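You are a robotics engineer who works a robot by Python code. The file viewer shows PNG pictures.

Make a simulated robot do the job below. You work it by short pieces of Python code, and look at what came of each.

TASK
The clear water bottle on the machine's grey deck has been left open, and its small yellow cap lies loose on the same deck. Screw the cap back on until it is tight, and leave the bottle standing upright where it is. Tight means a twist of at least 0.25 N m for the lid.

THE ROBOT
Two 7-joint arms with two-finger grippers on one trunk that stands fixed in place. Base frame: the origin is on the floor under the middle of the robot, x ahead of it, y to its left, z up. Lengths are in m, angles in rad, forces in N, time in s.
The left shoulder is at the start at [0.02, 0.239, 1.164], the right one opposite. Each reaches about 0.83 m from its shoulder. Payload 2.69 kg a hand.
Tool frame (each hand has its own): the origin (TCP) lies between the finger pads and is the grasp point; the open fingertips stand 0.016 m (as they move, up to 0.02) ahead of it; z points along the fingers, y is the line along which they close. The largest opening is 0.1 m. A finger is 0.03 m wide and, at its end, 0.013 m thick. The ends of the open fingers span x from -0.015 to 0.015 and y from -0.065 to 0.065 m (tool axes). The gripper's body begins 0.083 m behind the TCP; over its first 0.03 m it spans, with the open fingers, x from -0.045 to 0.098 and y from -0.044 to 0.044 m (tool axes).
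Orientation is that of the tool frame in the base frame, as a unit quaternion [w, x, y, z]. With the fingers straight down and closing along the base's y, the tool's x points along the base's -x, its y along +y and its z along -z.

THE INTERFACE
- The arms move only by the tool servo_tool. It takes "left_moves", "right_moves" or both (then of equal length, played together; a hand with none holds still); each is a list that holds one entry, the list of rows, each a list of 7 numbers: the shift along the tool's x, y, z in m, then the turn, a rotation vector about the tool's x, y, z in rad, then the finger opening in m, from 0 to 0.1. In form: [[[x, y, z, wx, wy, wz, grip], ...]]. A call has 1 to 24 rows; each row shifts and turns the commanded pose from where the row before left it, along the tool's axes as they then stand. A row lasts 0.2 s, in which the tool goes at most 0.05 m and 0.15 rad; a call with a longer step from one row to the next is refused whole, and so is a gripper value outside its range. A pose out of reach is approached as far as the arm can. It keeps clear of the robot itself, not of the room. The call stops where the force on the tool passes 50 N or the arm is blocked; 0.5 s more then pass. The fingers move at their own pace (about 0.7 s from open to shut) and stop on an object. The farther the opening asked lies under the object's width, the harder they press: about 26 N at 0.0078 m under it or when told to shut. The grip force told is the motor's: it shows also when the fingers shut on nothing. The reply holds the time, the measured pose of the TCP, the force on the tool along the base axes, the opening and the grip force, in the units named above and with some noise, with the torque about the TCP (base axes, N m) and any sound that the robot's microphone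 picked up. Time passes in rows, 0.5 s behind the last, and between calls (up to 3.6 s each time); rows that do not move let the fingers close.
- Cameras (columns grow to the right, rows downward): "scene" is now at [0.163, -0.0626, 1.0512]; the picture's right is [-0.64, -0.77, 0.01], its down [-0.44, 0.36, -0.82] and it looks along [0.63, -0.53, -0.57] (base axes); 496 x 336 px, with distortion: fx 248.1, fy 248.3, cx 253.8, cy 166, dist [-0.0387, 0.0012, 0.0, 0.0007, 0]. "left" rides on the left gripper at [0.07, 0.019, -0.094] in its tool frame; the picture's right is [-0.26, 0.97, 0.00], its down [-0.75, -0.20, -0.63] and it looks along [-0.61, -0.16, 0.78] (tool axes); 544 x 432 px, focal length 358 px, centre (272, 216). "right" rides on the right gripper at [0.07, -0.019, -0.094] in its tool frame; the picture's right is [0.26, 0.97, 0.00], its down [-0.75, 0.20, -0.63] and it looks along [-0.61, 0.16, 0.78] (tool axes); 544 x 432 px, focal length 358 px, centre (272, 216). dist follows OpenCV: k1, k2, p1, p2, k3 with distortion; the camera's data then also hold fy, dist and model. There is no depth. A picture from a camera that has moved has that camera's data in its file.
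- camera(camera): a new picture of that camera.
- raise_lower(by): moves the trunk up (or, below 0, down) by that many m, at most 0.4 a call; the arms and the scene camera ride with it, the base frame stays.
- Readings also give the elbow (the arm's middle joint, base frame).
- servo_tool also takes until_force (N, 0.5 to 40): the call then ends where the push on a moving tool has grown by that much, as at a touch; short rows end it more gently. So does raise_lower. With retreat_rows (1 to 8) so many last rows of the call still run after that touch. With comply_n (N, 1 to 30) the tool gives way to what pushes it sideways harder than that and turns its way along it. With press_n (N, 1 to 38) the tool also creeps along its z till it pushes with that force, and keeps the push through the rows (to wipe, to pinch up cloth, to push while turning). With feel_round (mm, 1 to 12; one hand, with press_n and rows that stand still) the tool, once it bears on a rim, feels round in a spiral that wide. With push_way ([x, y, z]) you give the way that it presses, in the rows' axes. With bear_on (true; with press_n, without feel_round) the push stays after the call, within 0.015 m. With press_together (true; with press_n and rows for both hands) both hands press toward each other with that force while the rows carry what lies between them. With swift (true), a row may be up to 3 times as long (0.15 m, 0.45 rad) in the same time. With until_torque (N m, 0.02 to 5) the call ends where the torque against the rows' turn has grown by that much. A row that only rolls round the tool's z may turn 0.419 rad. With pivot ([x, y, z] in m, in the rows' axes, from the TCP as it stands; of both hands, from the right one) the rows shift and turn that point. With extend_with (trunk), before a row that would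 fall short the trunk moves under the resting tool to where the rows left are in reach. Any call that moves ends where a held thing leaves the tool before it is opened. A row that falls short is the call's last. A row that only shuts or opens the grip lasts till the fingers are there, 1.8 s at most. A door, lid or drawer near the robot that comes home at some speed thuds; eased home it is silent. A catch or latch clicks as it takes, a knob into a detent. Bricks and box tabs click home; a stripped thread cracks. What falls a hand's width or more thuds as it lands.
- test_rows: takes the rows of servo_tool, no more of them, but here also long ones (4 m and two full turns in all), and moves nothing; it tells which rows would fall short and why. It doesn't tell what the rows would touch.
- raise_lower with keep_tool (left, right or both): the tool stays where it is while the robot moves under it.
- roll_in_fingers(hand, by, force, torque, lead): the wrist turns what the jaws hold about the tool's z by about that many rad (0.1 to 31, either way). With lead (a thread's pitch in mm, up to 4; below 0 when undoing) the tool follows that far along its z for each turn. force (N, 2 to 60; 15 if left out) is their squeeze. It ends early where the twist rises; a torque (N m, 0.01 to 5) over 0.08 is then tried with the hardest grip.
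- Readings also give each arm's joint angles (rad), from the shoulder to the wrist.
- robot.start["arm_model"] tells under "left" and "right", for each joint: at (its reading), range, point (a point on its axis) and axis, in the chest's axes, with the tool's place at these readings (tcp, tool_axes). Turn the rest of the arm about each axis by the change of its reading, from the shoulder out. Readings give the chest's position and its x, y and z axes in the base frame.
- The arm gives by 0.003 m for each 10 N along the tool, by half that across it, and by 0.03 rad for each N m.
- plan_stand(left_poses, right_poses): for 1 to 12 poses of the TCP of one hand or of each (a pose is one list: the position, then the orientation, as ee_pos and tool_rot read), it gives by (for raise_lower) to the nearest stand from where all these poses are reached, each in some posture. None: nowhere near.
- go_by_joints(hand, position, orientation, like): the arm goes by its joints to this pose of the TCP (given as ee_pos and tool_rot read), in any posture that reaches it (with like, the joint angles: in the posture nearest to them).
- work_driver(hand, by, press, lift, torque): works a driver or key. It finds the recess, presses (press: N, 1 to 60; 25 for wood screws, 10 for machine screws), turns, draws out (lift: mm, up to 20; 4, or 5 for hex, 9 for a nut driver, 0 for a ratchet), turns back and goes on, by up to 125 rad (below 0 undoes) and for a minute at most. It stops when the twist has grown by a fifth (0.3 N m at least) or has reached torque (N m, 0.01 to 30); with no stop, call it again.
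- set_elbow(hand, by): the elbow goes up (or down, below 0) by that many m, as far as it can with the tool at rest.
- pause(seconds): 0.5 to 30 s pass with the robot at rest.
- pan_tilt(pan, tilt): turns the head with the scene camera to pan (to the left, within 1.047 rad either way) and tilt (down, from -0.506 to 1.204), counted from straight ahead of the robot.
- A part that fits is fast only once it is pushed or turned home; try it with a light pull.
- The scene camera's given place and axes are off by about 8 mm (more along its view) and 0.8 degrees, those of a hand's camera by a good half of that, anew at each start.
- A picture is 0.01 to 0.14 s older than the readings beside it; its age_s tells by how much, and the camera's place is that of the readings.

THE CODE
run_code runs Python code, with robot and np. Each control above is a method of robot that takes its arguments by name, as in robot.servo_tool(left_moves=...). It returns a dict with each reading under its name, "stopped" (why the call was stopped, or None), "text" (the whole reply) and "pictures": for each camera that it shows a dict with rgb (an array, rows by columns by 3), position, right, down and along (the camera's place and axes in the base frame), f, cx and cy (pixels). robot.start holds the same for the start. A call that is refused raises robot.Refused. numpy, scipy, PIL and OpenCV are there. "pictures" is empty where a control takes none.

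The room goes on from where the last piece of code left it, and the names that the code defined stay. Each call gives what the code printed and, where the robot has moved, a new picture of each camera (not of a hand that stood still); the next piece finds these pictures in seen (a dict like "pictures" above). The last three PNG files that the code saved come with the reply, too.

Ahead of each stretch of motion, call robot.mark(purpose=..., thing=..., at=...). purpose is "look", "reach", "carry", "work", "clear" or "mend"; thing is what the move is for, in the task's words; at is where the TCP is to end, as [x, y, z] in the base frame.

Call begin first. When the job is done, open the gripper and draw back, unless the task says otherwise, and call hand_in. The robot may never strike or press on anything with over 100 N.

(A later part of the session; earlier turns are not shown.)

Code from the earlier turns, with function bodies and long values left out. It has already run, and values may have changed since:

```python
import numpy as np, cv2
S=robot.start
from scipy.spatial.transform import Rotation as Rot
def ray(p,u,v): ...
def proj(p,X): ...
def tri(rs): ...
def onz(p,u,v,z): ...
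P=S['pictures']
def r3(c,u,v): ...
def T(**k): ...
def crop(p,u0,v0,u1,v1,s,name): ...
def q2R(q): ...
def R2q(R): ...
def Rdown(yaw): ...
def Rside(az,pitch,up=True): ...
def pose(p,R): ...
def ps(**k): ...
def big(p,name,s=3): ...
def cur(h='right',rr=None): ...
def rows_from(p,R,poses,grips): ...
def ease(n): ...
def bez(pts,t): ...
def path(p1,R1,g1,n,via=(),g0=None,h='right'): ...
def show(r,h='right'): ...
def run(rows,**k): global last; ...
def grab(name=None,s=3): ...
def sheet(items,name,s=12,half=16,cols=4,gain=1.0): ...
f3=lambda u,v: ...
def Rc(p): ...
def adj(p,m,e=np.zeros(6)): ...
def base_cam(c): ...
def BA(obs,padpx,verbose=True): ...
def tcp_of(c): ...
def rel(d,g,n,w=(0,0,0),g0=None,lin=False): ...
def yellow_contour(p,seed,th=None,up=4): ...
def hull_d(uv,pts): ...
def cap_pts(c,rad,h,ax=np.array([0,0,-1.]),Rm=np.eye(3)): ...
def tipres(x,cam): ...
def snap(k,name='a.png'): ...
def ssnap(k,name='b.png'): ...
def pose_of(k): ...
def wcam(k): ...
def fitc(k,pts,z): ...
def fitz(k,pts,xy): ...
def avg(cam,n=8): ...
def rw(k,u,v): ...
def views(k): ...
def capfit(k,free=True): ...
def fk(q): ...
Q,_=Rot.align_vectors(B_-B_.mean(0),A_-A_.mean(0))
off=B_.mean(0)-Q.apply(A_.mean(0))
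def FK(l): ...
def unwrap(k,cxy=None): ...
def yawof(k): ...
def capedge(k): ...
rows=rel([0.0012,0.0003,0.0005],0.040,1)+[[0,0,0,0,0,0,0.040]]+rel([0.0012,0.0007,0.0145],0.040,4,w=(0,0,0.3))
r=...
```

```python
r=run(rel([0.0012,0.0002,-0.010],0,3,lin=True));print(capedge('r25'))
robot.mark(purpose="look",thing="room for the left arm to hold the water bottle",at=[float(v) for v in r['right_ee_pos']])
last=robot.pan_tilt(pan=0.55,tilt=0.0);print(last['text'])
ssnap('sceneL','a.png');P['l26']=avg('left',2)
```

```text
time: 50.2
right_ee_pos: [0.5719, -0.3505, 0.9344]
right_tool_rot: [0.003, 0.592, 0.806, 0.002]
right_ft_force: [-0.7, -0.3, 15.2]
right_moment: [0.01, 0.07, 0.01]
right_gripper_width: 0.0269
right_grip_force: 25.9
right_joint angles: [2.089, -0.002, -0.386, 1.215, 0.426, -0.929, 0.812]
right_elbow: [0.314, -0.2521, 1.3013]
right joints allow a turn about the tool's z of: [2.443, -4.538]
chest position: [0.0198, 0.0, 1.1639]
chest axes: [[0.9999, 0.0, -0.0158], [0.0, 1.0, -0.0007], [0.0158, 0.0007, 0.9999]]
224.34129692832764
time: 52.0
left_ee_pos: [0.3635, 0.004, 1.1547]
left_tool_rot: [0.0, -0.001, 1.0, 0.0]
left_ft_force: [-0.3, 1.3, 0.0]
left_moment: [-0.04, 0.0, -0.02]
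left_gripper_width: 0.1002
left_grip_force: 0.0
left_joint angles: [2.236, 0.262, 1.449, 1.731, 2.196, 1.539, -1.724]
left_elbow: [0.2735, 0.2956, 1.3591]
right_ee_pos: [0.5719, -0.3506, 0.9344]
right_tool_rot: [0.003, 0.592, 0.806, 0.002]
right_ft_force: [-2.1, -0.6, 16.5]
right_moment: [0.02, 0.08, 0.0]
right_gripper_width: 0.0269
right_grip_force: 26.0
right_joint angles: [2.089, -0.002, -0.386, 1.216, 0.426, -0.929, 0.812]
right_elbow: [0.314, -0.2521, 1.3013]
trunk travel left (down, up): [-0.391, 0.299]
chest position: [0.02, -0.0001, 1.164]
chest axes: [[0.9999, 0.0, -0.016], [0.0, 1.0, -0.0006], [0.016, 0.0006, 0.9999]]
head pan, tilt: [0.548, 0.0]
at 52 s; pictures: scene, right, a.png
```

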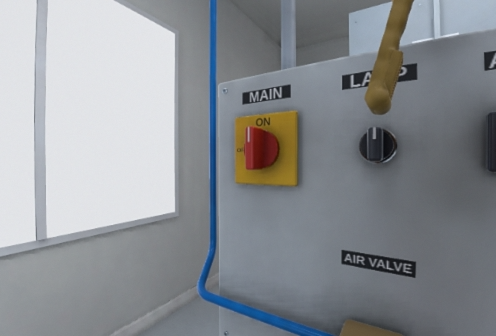

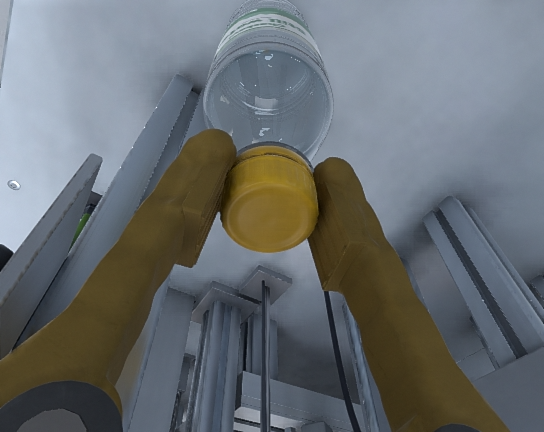

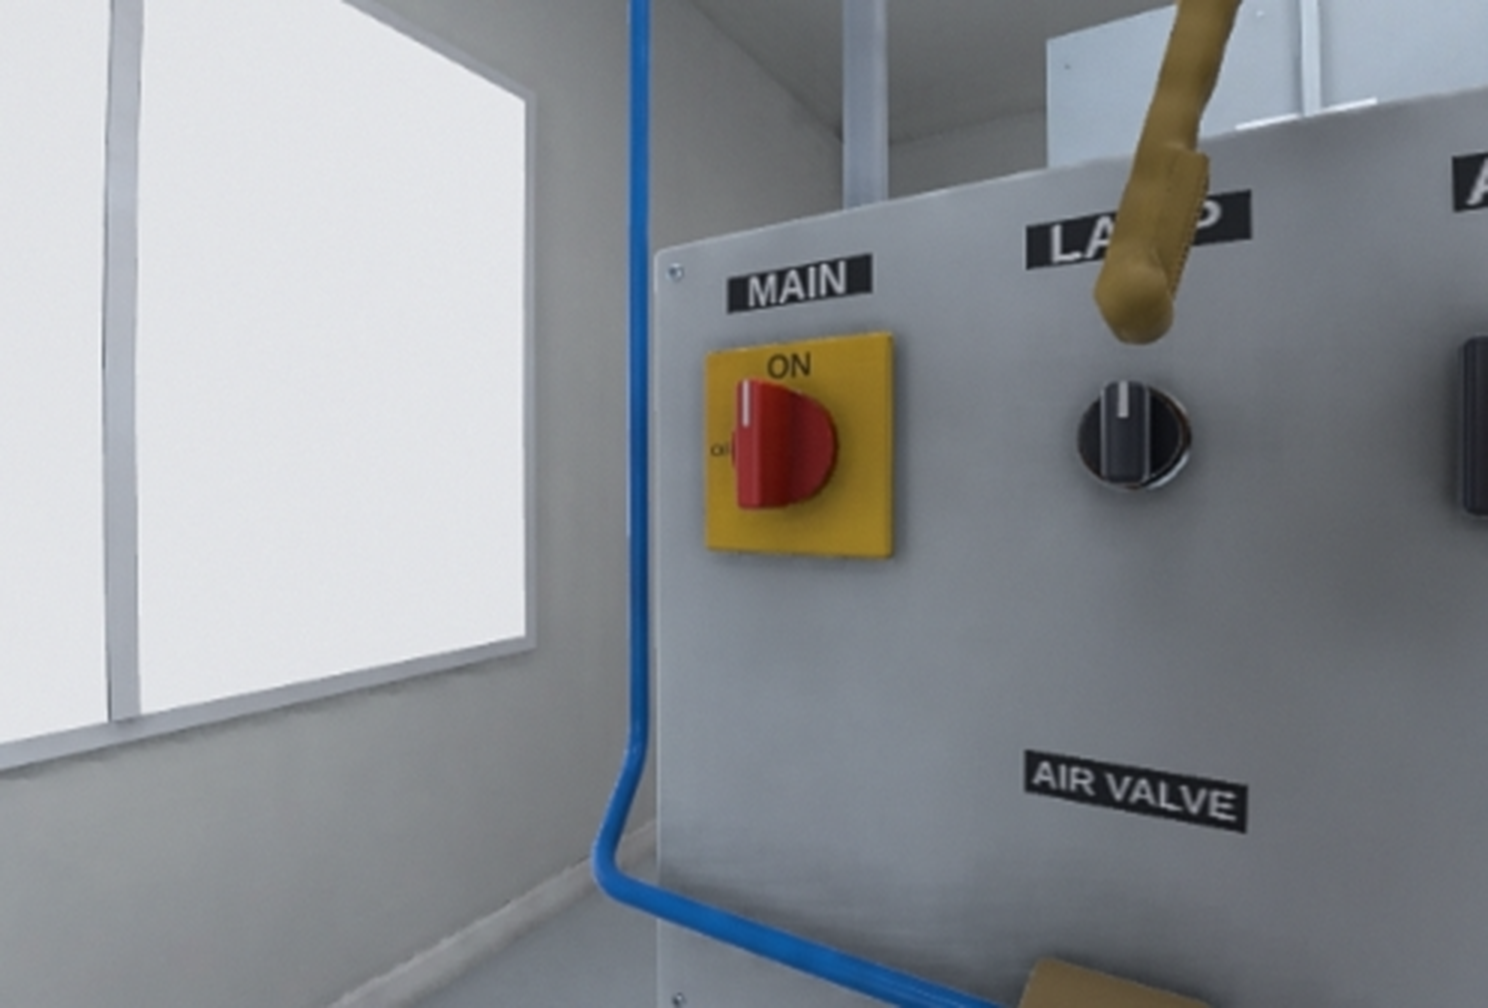

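```python
robot.mark(purpose="mend",thing="yellow cap",at=[0.5718,-0.3504,0.948])
r=run([[0]*7]*3,press_n=1.5)
if r['right_ft_force'][2]<5:
    p,_=cur();dz=0.9490-p[2];print('rise',dz)
    rows=rel([0,0,0.0005],0.040,1)+[[0,0,0,0,0,0,0.040]]+rel([0,0,dz],0.040,3)
    r=run(rows)
    last=robot.pan_tilt(pan=-0.62,tilt=0.15)
    snap('r27');views('27');print(FK(r)[0],capfit('r27'),capedge('r27'),yawof('scene27'))
for nm,(u,v),x in [('panel TL',(657,252),0.446),('main',(790,445),0.44),('main tip',(745,445),0.405),('lamp',(1135,435),0.444),('hose',(637,400),0.44)]:
    o,d=r3('sceneL',u,v);print(nm,o+d*(x-o[0])/d[0])
```

```text
time: 53.0
right_ee_pos: [0.5722, -0.3505, 0.9344]
right_tool_rot: [0.001, 0.591, 0.807, 0.003]
right_ft_force: [-0.6, -0.2, 1.8]
right_mean force: [-0.86, -0.66, 6.01]
right_moment: [0.02, -0.06, 0.01]
right_gripper_width: 0.0269
right_grip_force: 25.9
right_joint angles: [2.093, -0.002, -0.386, 1.22, 0.426, -0.93, 0.813]
right_elbow: [0.3135, -0.2509, 1.2995]
right joints allow a turn about the tool's z of: [2.443, -4.538]
chest position: [0.0192, 0.0006, 1.162]
chest axes: [[0.9999, 0.0, -0.0173], [0.0, 1.0, 0.0], [0.0173, 0.0, 0.9999]]
rise 0.014599999999999946
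time: 54.7
right_ee_pos: [0.5714, -0.3505, 0.9503]
right_tool_rot: [0.0, 0.592, 0.806, 0.0]
right_ft_force: [0.3, 0.0, 1.2]
right_moment: [0.04, 0.01, 0.0]
right_gripper_width: 0.0397
right_grip_force: 0.1
right_joint angles: [2.121, -0.007, -0.391, 1.222, 0.419, -0.958, 0.817]
right_elbow: [0.3097, -0.2505, 1.3105]
right joints allow a turn about the tool's z of: [2.443, -4.538]
chest position: [0.0193, 0.0006, 1.1621]
chest axes: [[0.9998, 0.0, -0.0174], [0.0, 1.0, 0.0], [0.0174, 0.0, 0.9998]]
cam tcp [ 0.5706 -0.3502  0.949 ]
[ 0.5714 -0.3494  0.9499] (array([-0.0034,  0.0005,  0.0229]), np.float64(0.3718839440833649)) 224.29192546583852 (0.888, -1)
panel TL [0.446  0.2764 1.2217]
main [0.44   0.2023 1.1282]
main tip [0.405  0.2017 1.1266]
lamp [0.444  0.0749 1.1272]
hose [0.44   0.284  1.1523]
at 56 s; pictures: scene, right, a.png, b.png, c.png
```

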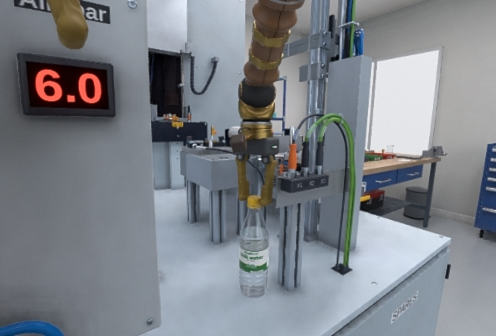

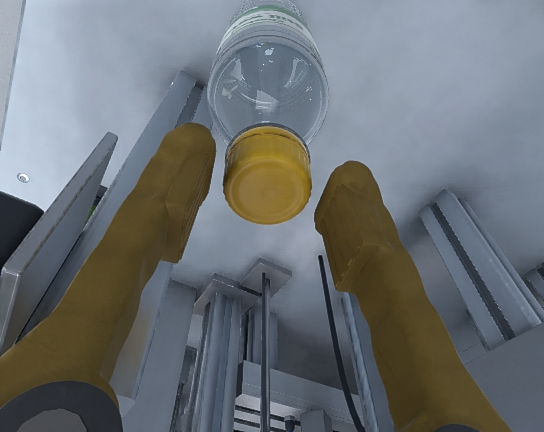

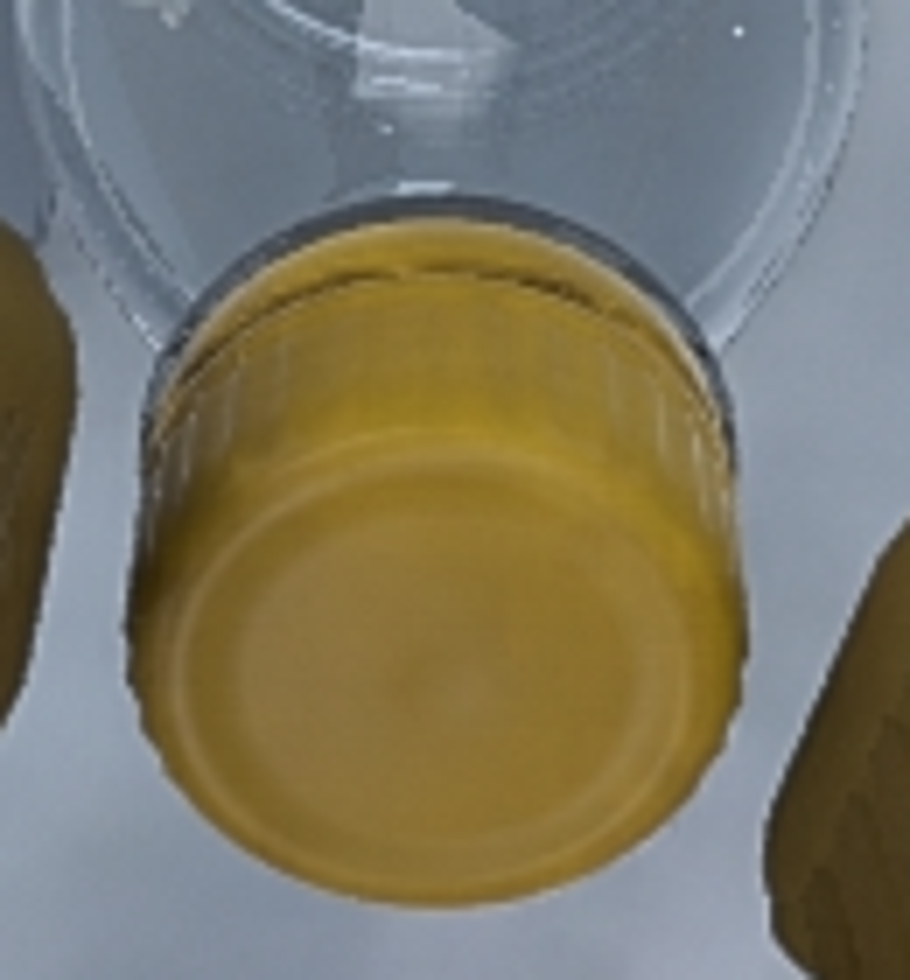

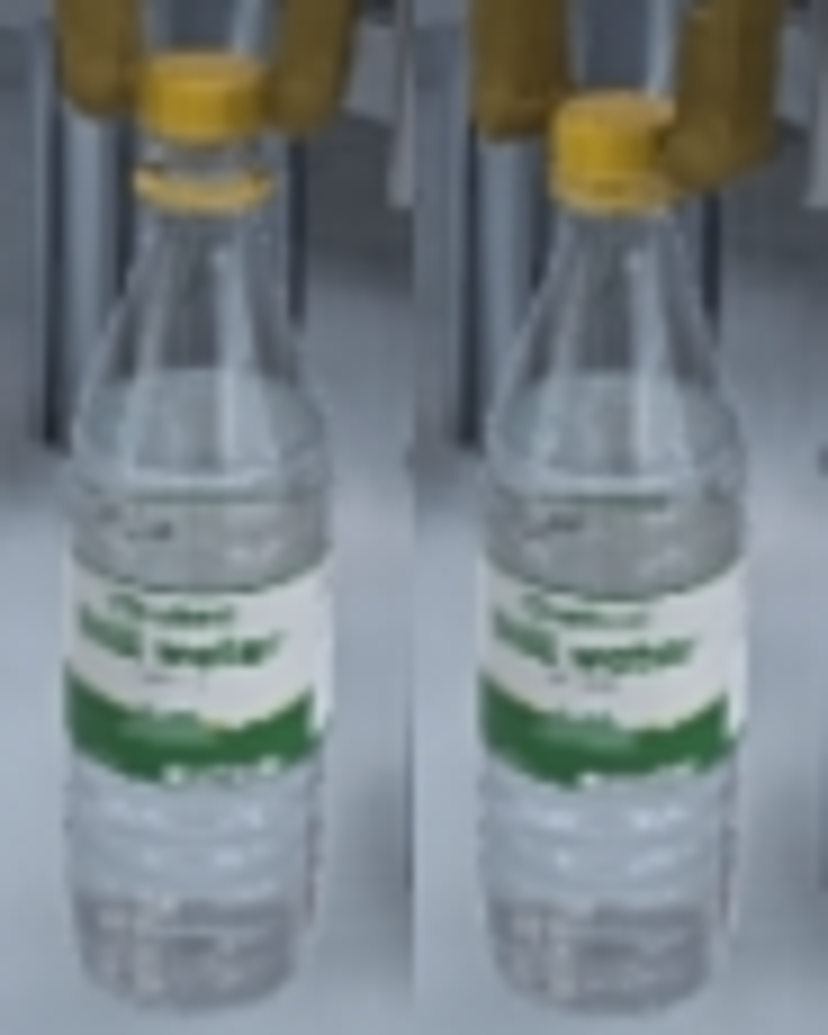

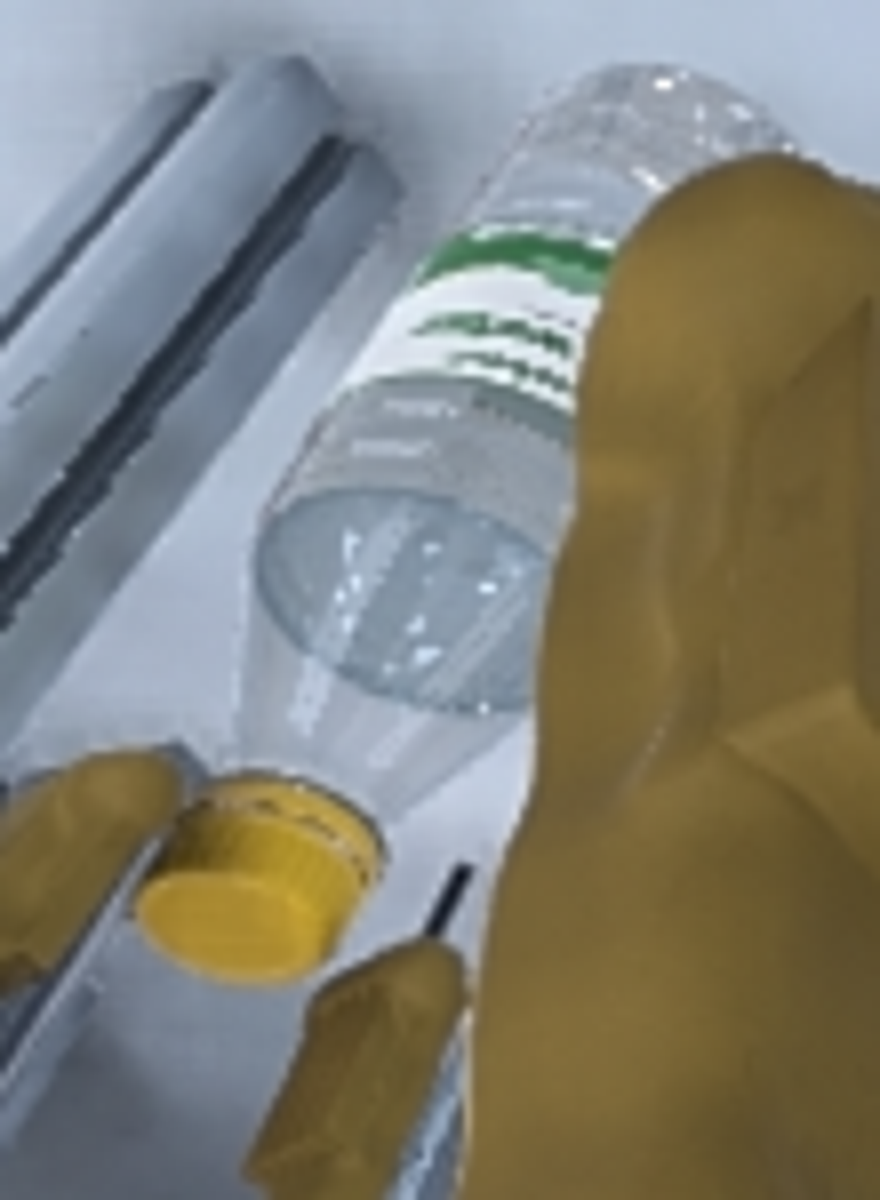

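```python
Qm=Q.as_matrix()
def fkall(h,q):
    A=S['arm_model'][h];Rr=np.eye(3);t=np.zeros(3);pts=[];axs=[]
    for i in range(7):
        o=Rr@np.array(A['point'][i])+t;a=Rr@np.array(A['axis'][i]);a/=np.linalg.norm(a)
        pts.append(o);axs.append(a)
        G=Rot.from_rotvec(a*(q[i]-A['at'][i])).as_matrix();Rr=G@Rr;t=o+G@(t-o)
    return Qm@(Rr@np.array(A['tcp'])+t)+off,Qm@Rr@np.array(A['tool_axes']).T,np.array(pts)@Qm.T+off,np.array(axs)@Qm.T
def ik(h,q,p1,R1,it=30):
    q=np.array(q,float);rg=np.array(S['arm_model'][h]['range'])
    for _ in range(it):
        p,R,pts,axs=fkall(h,q);e=np.r_[p1-p,0.3*Rot.from_matrix(R1@R.T).as_rotvec()]
        if np.linalg.norm(e)<2e-4: break
        J=np.vstack([np.cross(axs,p-pts).T,0.3*axs.T]);q=np.clip(q+J.T@np.linalg.solve(J@J.T+4e-4*np.eye(6),e),rg[:,0],rg[:,1])
    return q,np.linalg.norm(e)
def poses(h,p1,R1,n,via=(),start=None):
    p,R=start or cur(h);w=Rot.from_matrix(R.T@R1).as_rotvec()
    return [(bez([p,*via,p1],t),R@Rot.from_rotvec(w*t).as_matrix()) for t in ease(n)]
def sim(h,ps_,q=None,verbose=False):
    q=last[h+'_joint angles'] if q is None else q;el=[];emax=0
    for p,R in ps_:
        q,e=ik(h,q,p,R);pts=fkall(h,q)[2];el.append(pts[3]);emax=max(emax,e)
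        if verbose: print(q.round(2),'elbow',pts[3].round(3),'wrist',pts[5].round(3),round(e,4))
    return q,np.array(el),emax
for tcp in ([0.36,-0.23,1.04],[0.36,-0.23,0.98]):
  for az,pt,up in [(-75,30,False),(-75,15,False),(-65,35,False),(-75,10,True),(-70,0,True)]:
    Rl=Rside(az,pt,up);pre=np.array(tcp)-0.07*Rl[:,2]
    ps_=poses('left',pre,Rl,20);ps_+=poses('left',tcp,Rl,3,start=ps_[-1])
    q,el,e=sim('left',ps_)
    t=robot.test_rows(left_moves=[rows_from(*cur('left'),ps_,[0.1]*23)])
    print(tcp,az,pt,up,q.round(2),'elbow',el[-1].round(3),'maxx',el[:,0].max().round(3),round(e,4),t['text'][:200])
```

```text
[0.36, -0.23, 1.04] -75 30 False [ 1.75  0.06  1.37  1.92  0.7   0.57 -1.99] elbow [0.362 0.229 1.21 ] maxx 0.362 0.0 every row is in reach
[0.36, -0.23, 1.04] -75 15 False [ 1.56  0.12  1.37  1.97  0.1   0.55 -1.65] elbow [0.365 0.249 1.15 ] maxx 0.365 0.0001 every row is in reach
[0.36, -0.23, 1.04] -65 35 False [ 1.89 -0.03  1.32  1.93  0.75  0.72 -1.75] elbow [0.351 0.199 1.251] maxx 0.351 0.0 every row is in reach
[0.36, -0.23, 1.04] -75 10 True [ 1.97 -0.07  0.96  1.97  2.62 -0.73 -0.63] elbow [0.344 0.191 1.268] maxx 0.344 0.0001 every row is in reach
[0.36, -0.23, 1.04] -70 0 True [ 1.74 -0.02  1.04  1.97  2.56 -0.9  -0.84] elbow [0.362 0.207 1.197] maxx 0.363 0.0001 every row is in reach
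[0.36, -0.23, 0.98] -75 30 False [ 1.63  0.04  1.28  1.89  0.48  0.55 -1.89] elbow [0.365 0.223 1.169] maxx 0.365 0.0 every row is in reach
[0.36, -0.23, 0.98] -75 15 False [ 1.44  0.11  1.29  1.91 -0.11  0.52 -1.57] elbow [0.36  0.247 1.106] maxx 0.36 0.0001 every row is in reach
[0.36, -0.23, 0.98] -65 35 False [ 1.77 -0.07  1.22  1.91  0.54  0.72 -1.65] elbow [0.358 0.19  1.212] maxx 0.358 0.0 every row is in reach
[0.36, -0.23, 0.98] -75 10 True [ 1.77 -0.08  0.92  1.9   2.53 -0.75 -0.71] elbow [0.359 0.191 1.205] maxx 0.361 0.0002 every row is in reach
[0.36, -0.23, 0.98] -70 0 True [ 1.53 -0.01  1.02  1.88  2.41 -0.87 -0.89] elbow [0.362 0.212 1.129] maxx 0.364 0.0002 every row is in reach
at 56 s; pictures: scene
```

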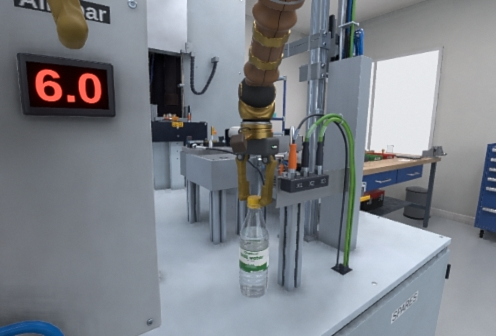

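```python
pR,RR=cur('right')
for tcp in ([0.37,-0.23,1.08],[0.37,-0.23,1.11],[0.37,-0.20,1.10],[0.39,-0.22,1.11]):
  top=np.array(tcp)+[0,0,0.12]
  pr=poses('right',top,RR,20,via=[pR+[0,0.04,0.05],[0.53,-0.24,1.06]]);pr+=[pr[-1]]*3
  qr,elr,er=sim('right',pr);print(tcp,'R',qr.round(2),elr[-1].round(3),round(er,4),robot.test_rows(right_moves=[rows_from(pR,RR,pr,[0]*23)])['text'][:200])
  for az,pt,up in [(-70,30,False),(-62,35,False),(-60,42,False)]:
    Rl=Rside(az,pt,up);pre=np.array(tcp)-0.07*Rl[:,2]
    ps_=poses('left',pre,Rl,20);ps_+=poses('left',tcp,Rl,3,start=ps_[-1])
    q,el,e=sim('left',ps_)
    t=robot.test_rows(left_moves=[rows_from(*cur('left'),ps_,[0.1]*23)],right_moves=[rows_from(pR,RR,pr,[0]*23)])
    print('  ',az,pt,up,q.round(2),'elbow',el[-1].round(3),'maxx',el[:,0].max().round(3),round(e,4),t['text'][:200])
```

```text
[0.37, -0.23, 1.08] R [ 2.97 -0.4  -0.34  1.91  0.46 -1.31  0.81] [ 0.126 -0.121  1.454] 0.0418 every row is in reach
   -70 30 False [ 1.86  0.05  1.4   1.92  0.78  0.63 -1.92] elbow [0.355 0.226 1.245] maxx 0.355 0.0002 every row is in reach
   -62 35 False [ 1.98 -0.03  1.37  1.9   0.88  0.74 -1.78] elbow [0.341 0.201 1.281] maxx 0.341 0.0 every row is in reach
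   -60 42 False [ 2.03 -0.07  1.39  1.83  1.14  0.77 -1.93] elbow [0.333 0.188 1.295] maxx 0.333 0.0002 every row is in reach
[0.37, -0.23, 1.11] R [ 2.97 -0.4  -0.38  1.83  0.45 -1.41  0.81] [ 0.126 -0.122  1.454] 0.0475 every row is in reach
   -70 30 False [ 1.91  0.06  1.45  1.91  0.9   0.63 -1.99] elbow [0.35  0.229 1.263] maxx 0.35 0.0002 every row is in reach
   -62 35 False [ 2.03 -0.01  1.42  1.89  1.    0.74 -1.86] elbow [0.335 0.206 1.297] maxx 0.335 0.0002 every row is in reach
   -60 42 False [ 2.07 -0.05  1.44  1.81  1.24  0.79 -2.  ] elbow [0.328 0.193 1.308] maxx 0.328 0.0002 every row is in reach
[0.37, -0.2, 1.1] R [ 2.97 -0.4  -0.26  1.86  0.45 -1.37  0.91] [ 0.127 -0.119  1.453] 0.064 every row is in reach
   -70 30 False [ 1.88  0.15  1.45  2.01  0.86  0.65 -1.99] elbow [0.353 0.259 1.252] maxx 0.353 0.0002 every row is in reach
   -62 35 False [ 1.99  0.08  1.41  1.99  0.94  0.76 -1.84] elbow [0.341 0.235 1.287] maxx 0.341 0.0002 every row is in reach
   -60 42 False [ 2.04  0.03  1.43  1.92  1.18  0.8  -1.97] elbow [0.334 0.221 1.302] maxx 0.334 0.0002 every row is in reach
[0.39, -0.22, 1.11] R [ 2.97 -0.4  -0.35  1.76  0.45 -1.41  0.87] [ 0.126 -0.122  1.454] 0.0257 every row is in reach
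   -70 30 False [ 1.89  0.1   1.45  1.88  0.96  0.6  -2.09] elbow [0.352 0.242 1.256] maxx 0.352 0.0002 every row is in reach
   -62 35 False [ 2.    0.03  1.42  1.87  1.03  0.72 -1.94] elbow [0.34  0.22  1.288] maxx 0.34 0.0002 every row is in reach
   -60 42 False [ 2.04 -0.01  1.44  1.79  1.26  0.79 -2.08] elbow [0.334 0.206 1.3  ] maxx 0.334 0.0001 every row is in reach
at 56 s; pictures: scene
```

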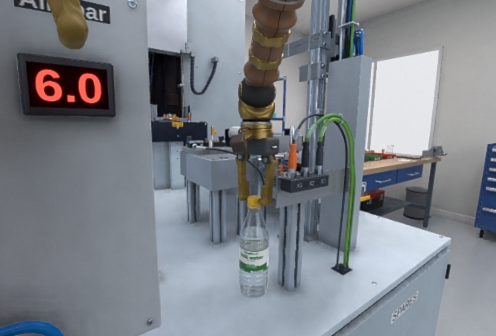

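```python
robot.mark(purpose="reach",thing="yellow cap",at=[0.5715,-0.351,0.9475])
r=run([[-0.0009,0,0.0018,0,0,0,0.037],[0,0,0,0,0,0,0]]);snap('r28');print(capedge('r28'))
HOME=cur('right')
robot.mark(purpose="carry",thing="water bottle",at=[0.36,-0.25,1.20])
r=run(rel([0.001,0.003,0.014],0,3)+[[0]*7]*2);snap('r29');print(capedge('r29'));views('29')
```

```text
time: 57.1
right_ee_pos: [0.5704, -0.3513, 0.9488]
right_tool_rot: [-0.001, 0.593, 0.805, 0.005]
right_ft_force: [-0.1, 0.2, 0.5]
right_moment: [0.04, 0.04, -0.03]
right_gripper_width: 0.0313
right_grip_force: 25.8
right_joint angles: [2.121, 0.003, -0.387, 1.22, 0.421, -0.958, 0.81]
right_elbow: [0.3079, -0.2511, 1.3102]
right joints allow a turn about the tool's z of: [2.443, -4.538]
chest position: [0.0192, 0.0007, 1.1621]
chest axes: [[0.9999, 0.0, -0.0173], [0.0, 1.0, -0.0001], [0.0173, 0.0001, 0.9999]]
cam tcp [ 0.5708 -0.3504  0.9487]
224.976
time: 58.4
right_ee_pos: [0.5738, -0.3491, 0.9618]
right_tool_rot: [0.0, 0.592, 0.806, 0.004]
right_ft_force: [-0.5, 0.0, -4.2]
right_mean force: [-0.13, -0.12, -3.99]
right_moment: [0.01, 0.02, -0.02]
right_gripper_width: 0.0313
right_grip_force: 25.8
right_joint angles: [2.14, -0.007, -0.391, 1.213, 0.415, -0.984, 0.822]
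right_elbow: [0.3034, -0.2497, 1.3108]
right joints allow a turn about the tool's z of: [2.443, -4.538]
chest position: [0.0197, 0.0003, 1.1621]
chest axes: [[0.9998, 0.0, -0.0177], [0.0, 1.0, 0.0003], [0.0177, -0.0003, 0.9998]]
cam tcp [ 0.5734 -0.3476  0.9618]
225.15254237288136
at 58 s; pictures: scene, right, a.png, b.png, c.png
```

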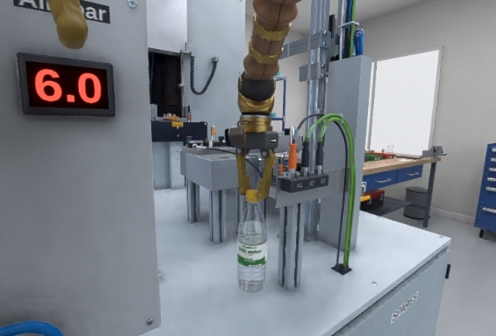

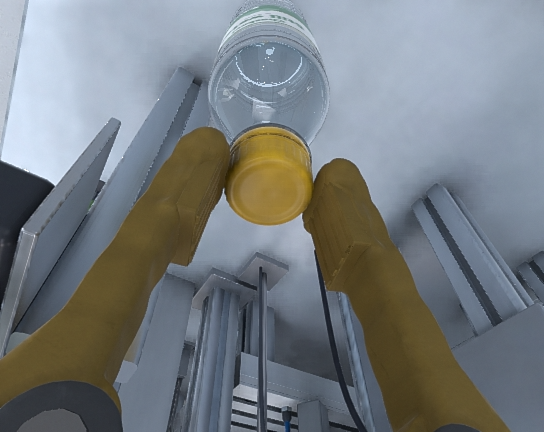

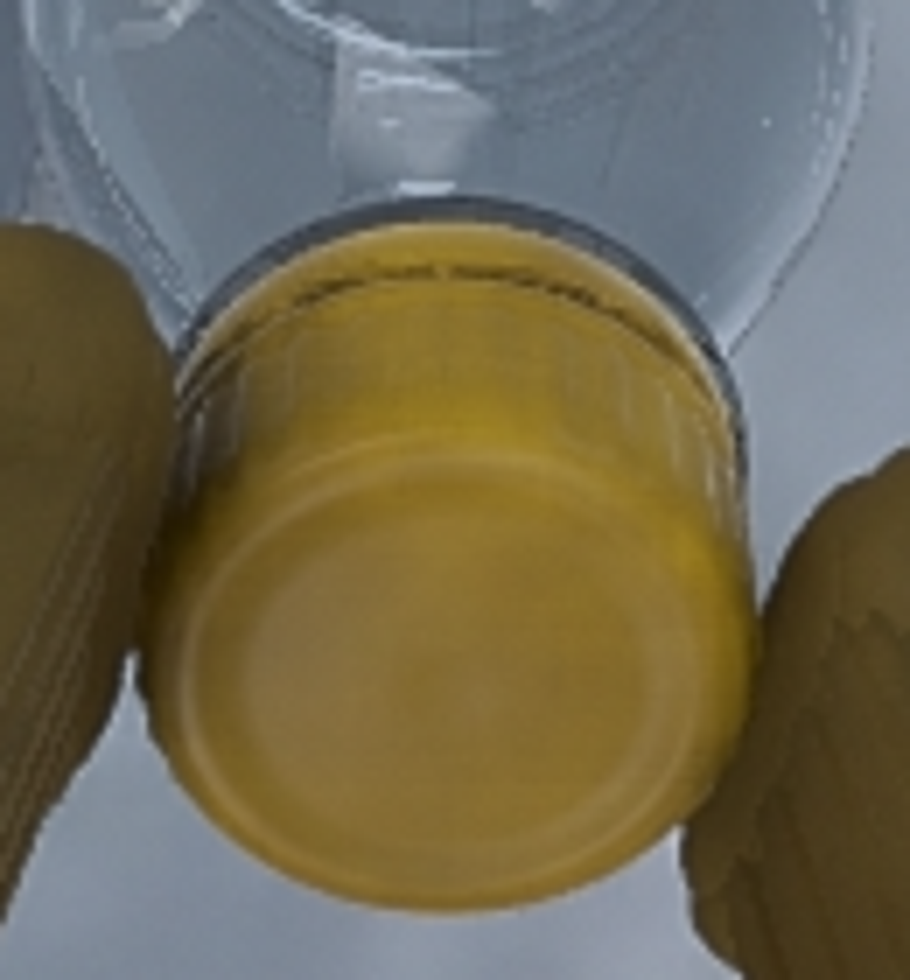

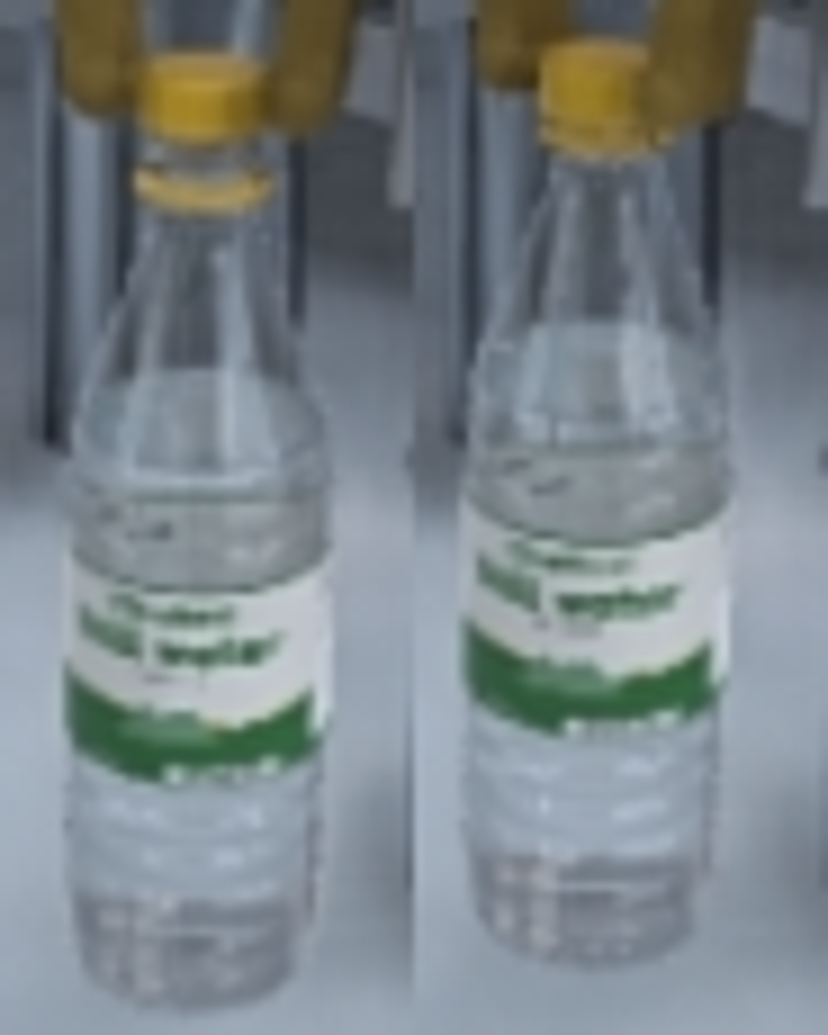

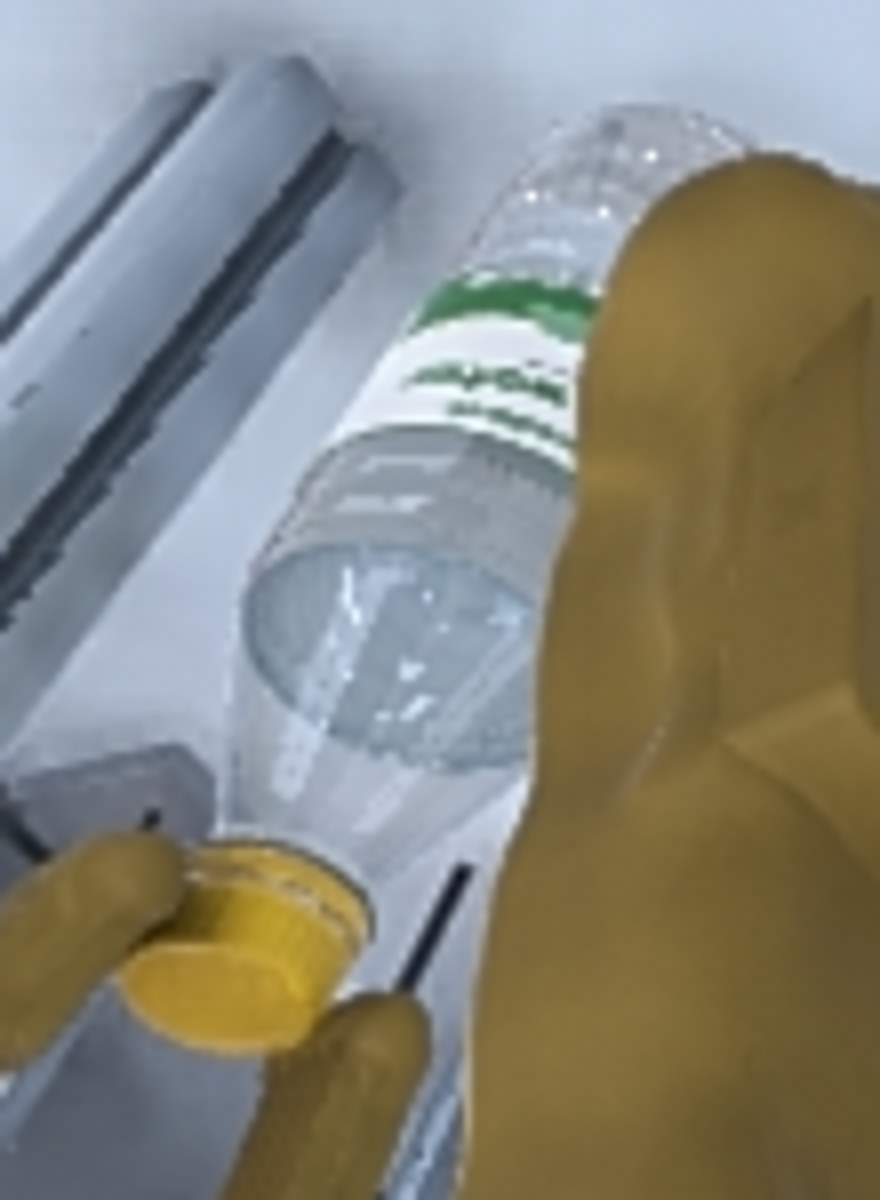

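```python
last=robot.raise_lower(by=0.12);print(last['text']);snap('r30');print(capedge('r30'))
off0=off.copy();off=off0+[0,0,last['chest position'][2]-1.1639]
pR,RR=cur('right');pL,RL=cur('left');LHOME=(pL,RL)
MEET=np.array([0.365,-0.25,1.205]);RMEET=Rdown(-72.6)
Rl=Rside(-63,36,False);tcpL=MEET-[0,0,0.128]
pre=tcpL-0.085*Rl[:,2]
pr=poses('right',MEET,RMEET,18,via=[pR+[0,0.07,0.02],[0.50,-0.26,1.17]])
pl=poses('left',pre,Rl,18,via=[[0.325,-0.08,1.22]])
sim('right',pr,verbose=True);sim('left',pl,verbose=True)
print([p.round(3) for p,_ in pr])
rowsR=rows_from(pR,RR,pr,[0]*18);rowsL=rows_from(pL,RL,pl,[0.1]*18)
print(robot.test_rows(left_moves=[rowsL],right_moves=[rowsR])['text'])
```

```text
time: 60.4
left_ee_pos: [0.3662, 0.0033, 1.273]
left_tool_rot: [0.0, -0.001, 1.0, 0.001]
left_ft_force: [0.5, 0.2, 0.1]
left_moment: [0.03, 0.01, 0.02]
left_gripper_width: 0.1002
left_grip_force: 0.1
left_joint angles: [2.236, 0.265, 1.45, 1.74, 2.196, 1.536, -1.717]
left_elbow: [0.2735, 0.2962, 1.4779]
right_ee_pos: [0.5731, -0.3482, 1.0798]
right_tool_rot: [-0.001, 0.592, 0.806, 0.004]
right_ft_force: [0.8, 0.6, -4.8]
right_moment: [-0.01, -0.05, 0.02]
right_gripper_width: 0.0313
right_grip_force: 25.7
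right_joint angles: [2.142, -0.016, -0.403, 1.229, 0.433, -0.979, 0.808]
right_elbow: [0.3052, -0.2432, 1.4352]
trunk travel left (down, up): [-0.51, 0.18]
chest position: [0.023, -0.0003, 1.2833]
chest axes: [[0.9998, 0.0, -0.0179], [0.0, 1.0, 0.0002], [0.0179, -0.0002, 0.9998]]
head pan, tilt: [-0.618, 0.15]
cam tcp [ 0.5725 -0.3475  1.0809]
225.68713450292398
[ 2.14 -0.02 -0.4   1.22  0.44 -0.98  0.82] elbow [ 0.33  -0.242  1.429] wrist [ 0.572 -0.344  1.287] 0.0001
[ 2.15 -0.04 -0.4   1.24  0.44 -0.98  0.83] elbow [ 0.329 -0.237  1.432] wrist [ 0.572 -0.337  1.289] 0.0001
[ 2.17 -0.06 -0.39  1.26  0.44 -0.98  0.83] elbow [ 0.326 -0.231  1.437] wrist [ 0.57  -0.328  1.293] 0.0002
[ 2.19 -0.08 -0.38  1.28  0.45 -0.98  0.84] elbow [ 0.323 -0.224  1.443] wrist [ 0.567 -0.319  1.298] 0.0
[ 2.22 -0.1  -0.38  1.32  0.45 -0.97  0.85] elbow [ 0.318 -0.216  1.45 ] wrist [ 0.562 -0.31   1.305] 0.0
[ 2.25 -0.13 -0.37  1.37  0.46 -0.97  0.85] elbow [ 0.311 -0.209  1.46 ] wrist [ 0.555 -0.3    1.313] 0.0
[ 2.3  -0.15 -0.36  1.42  0.46 -0.96  0.85] elbow [ 0.303 -0.201  1.471] wrist [ 0.545 -0.292  1.322] 0.0
[ 2.35 -0.17 -0.35  1.49  0.47 -0.95  0.85] elbow [ 0.292 -0.193  1.483] wrist [ 0.534 -0.284  1.331] 0.0
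[ 2.4  -0.19 -0.34  1.56  0.47 -0.94  0.85] elbow [ 0.28  -0.186  1.496] wrist [ 0.519 -0.277  1.342] 0.0
[ 2.46 -0.22 -0.33  1.63  0.48 -0.93  0.84] elbow [ 0.266 -0.178  1.509] wrist [ 0.503 -0.271  1.352] 0.0
[ 2.53 -0.24 -0.32  1.71  0.48 -0.92  0.83] elbow [ 0.25  -0.172  1.522] wrist [ 0.485 -0.266  1.363] 0.0
[ 2.6  -0.26 -0.31  1.79  0.48 -0.91  0.82] elbow [ 0.233 -0.165  1.534] wrist [ 0.466 -0.262  1.373] 0.0
[ 2.66 -0.27 -0.3   1.86  0.49 -0.91  0.81] elbow [ 0.216 -0.16   1.545] wrist [ 0.446 -0.259  1.382] 0.0
[ 2.73 -0.29 -0.29  1.94  0.49 -0.9   0.79] elbow [ 0.198 -0.155  1.554] wrist [ 0.427 -0.256  1.39 ] 0.0
[ 2.79 -0.3  -0.28  2.    0.49 -0.9   0.78] elbow [ 0.181 -0.15   1.562] wrist [ 0.408 -0.254  1.397] 0.0
[ 2.84 -0.31 -0.27  2.06  0.49 -0.9   0.77] elbow [ 0.165 -0.146  1.568] wrist [ 0.391 -0.252  1.403] 0.0
[ 2.89 -0.32 -0.26  2.11  0.49 -0.9   0.76] elbow [ 0.152 -0.143  1.573] wrist [ 0.376 -0.251  1.407] 0.0
[ 2.92 -0.33 -0.26  2.15  0.49 -0.9   0.76] elbow [ 0.141 -0.141  1.576] wrist [ 0.365 -0.25   1.41 ] 0.0
[ 2.23  0.26  1.45  1.76  2.17  1.51 -1.72] elbow [0.299 0.294 1.473] wrist [0.359 0.001 1.475] 0.0
[ 2.23  0.26  1.46  1.79  2.14  1.47 -1.72] elbow [0.299 0.294 1.472] wrist [ 0.35  -0.001  1.47 ] 0.0
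[ 2.23  0.26  1.47  1.83  2.1   1.42 -1.72] elbow [0.299 0.293 1.472] wrist [ 0.339 -0.003  1.464] 0.0
[ 2.23  0.25  1.47  1.88  2.05  1.37 -1.73] elbow [0.3   0.292 1.472] wrist [ 0.327 -0.006  1.457] 0.0
[ 2.22  0.25  1.48  1.93  1.99  1.31 -1.73] elbow [0.301 0.29  1.471] wrist [ 0.315 -0.008  1.447] 0.0
[ 2.22  0.24  1.47  1.97  1.92  1.25 -1.72] elbow [0.302 0.287 1.469] wrist [ 0.302 -0.01   1.436] 0.0
[ 2.21  0.23  1.47  2.02  1.83  1.18 -1.71] elbow [0.304 0.283 1.468] wrist [ 0.291 -0.013  1.422] 0.0
[ 2.2   0.21  1.45  2.06  1.73  1.11 -1.7 ] elbow [0.307 0.277 1.465] wrist [ 0.28  -0.015  1.407] 0.0
[ 2.19  0.19  1.43  2.1   1.62  1.05 -1.67] elbow [0.31  0.271 1.462] wrist [ 0.271 -0.017  1.391] 0.0
[ 2.17  0.16  1.41  2.13  1.49  0.99 -1.64] elbow [0.314 0.263 1.457] wrist [ 0.264 -0.019  1.373] 0.0
[ 2.15  0.14  1.38  2.15  1.35  0.94 -1.61] elbow [0.318 0.255 1.451] wrist [ 0.258 -0.022  1.355] 0.0
[ 2.12  0.11  1.35  2.17  1.21  0.9  -1.58] elbow [0.324 0.247 1.442] wrist [ 0.255 -0.024  1.336] 0.0
[ 2.08  0.09  1.33  2.17  1.06  0.88 -1.55] elbow [0.33  0.239 1.431] wrist [ 0.253 -0.027  1.317] 0.0
[ 2.04  0.06  1.3   2.17  0.93  0.86 -1.53] elbow [0.336 0.232 1.417] wrist [ 0.252 -0.03   1.299] 0.0
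[ 2.    0.05  1.28  2.16  0.81  0.85 -1.53] elbow [0.342 0.226 1.403] wrist [ 0.253 -0.033  1.283] 0.0
[ 1.95  0.03  1.26  2.15  0.71  0.84 -1.53] elbow [0.347 0.221 1.39 ] wrist [ 0.255 -0.036  1.268] 0.0
[ 1.92  0.02  1.25  2.13  0.63  0.83 -1.53] elbow [0.35  0.218 1.379] wrist [ 0.257 -0.039  1.256] 0.0
[ 1.89  0.01  1.23  2.12  0.57  0.82 -1.54] elbow [0.353 0.215 1.37 ] wrist [ 0.258 -0.041  1.247] 0.0
[array([ 0.573, -0.343,  1.082]), array([ 0.572, -0.335,  1.084]), array([ 0.57 , -0.327,  1.088]), array([ 0.567, -0.318,  1.093]), array([ 0.562, -0.308,  1.1  ]), array([ 0.555, -0.299,  1.108]), array([ 0.546, -0.291,  1.117]), array([ 0.534, -0.283,  1.126]), array([ 0.52 , -0.277,  1.137]), array([ 0.503, -0.271,  1.147]), array([ 0.485, -0.266,  1.158]), array([ 0.466, -0.262,  1.168]), array([ 0.446, -0.258,  1.177]), array([ 0.427, -0.256,  1.185]), array([ 0.408, -0.254,  1.192]), array([ 0.391, -0.252,  1.198]), array([ 0.376, -0.251,  1.202]), array([ 0.365, -0.25 ,  1.205])]
every row is in reach
at 60 s; pictures: scene, right, left, a.png
```

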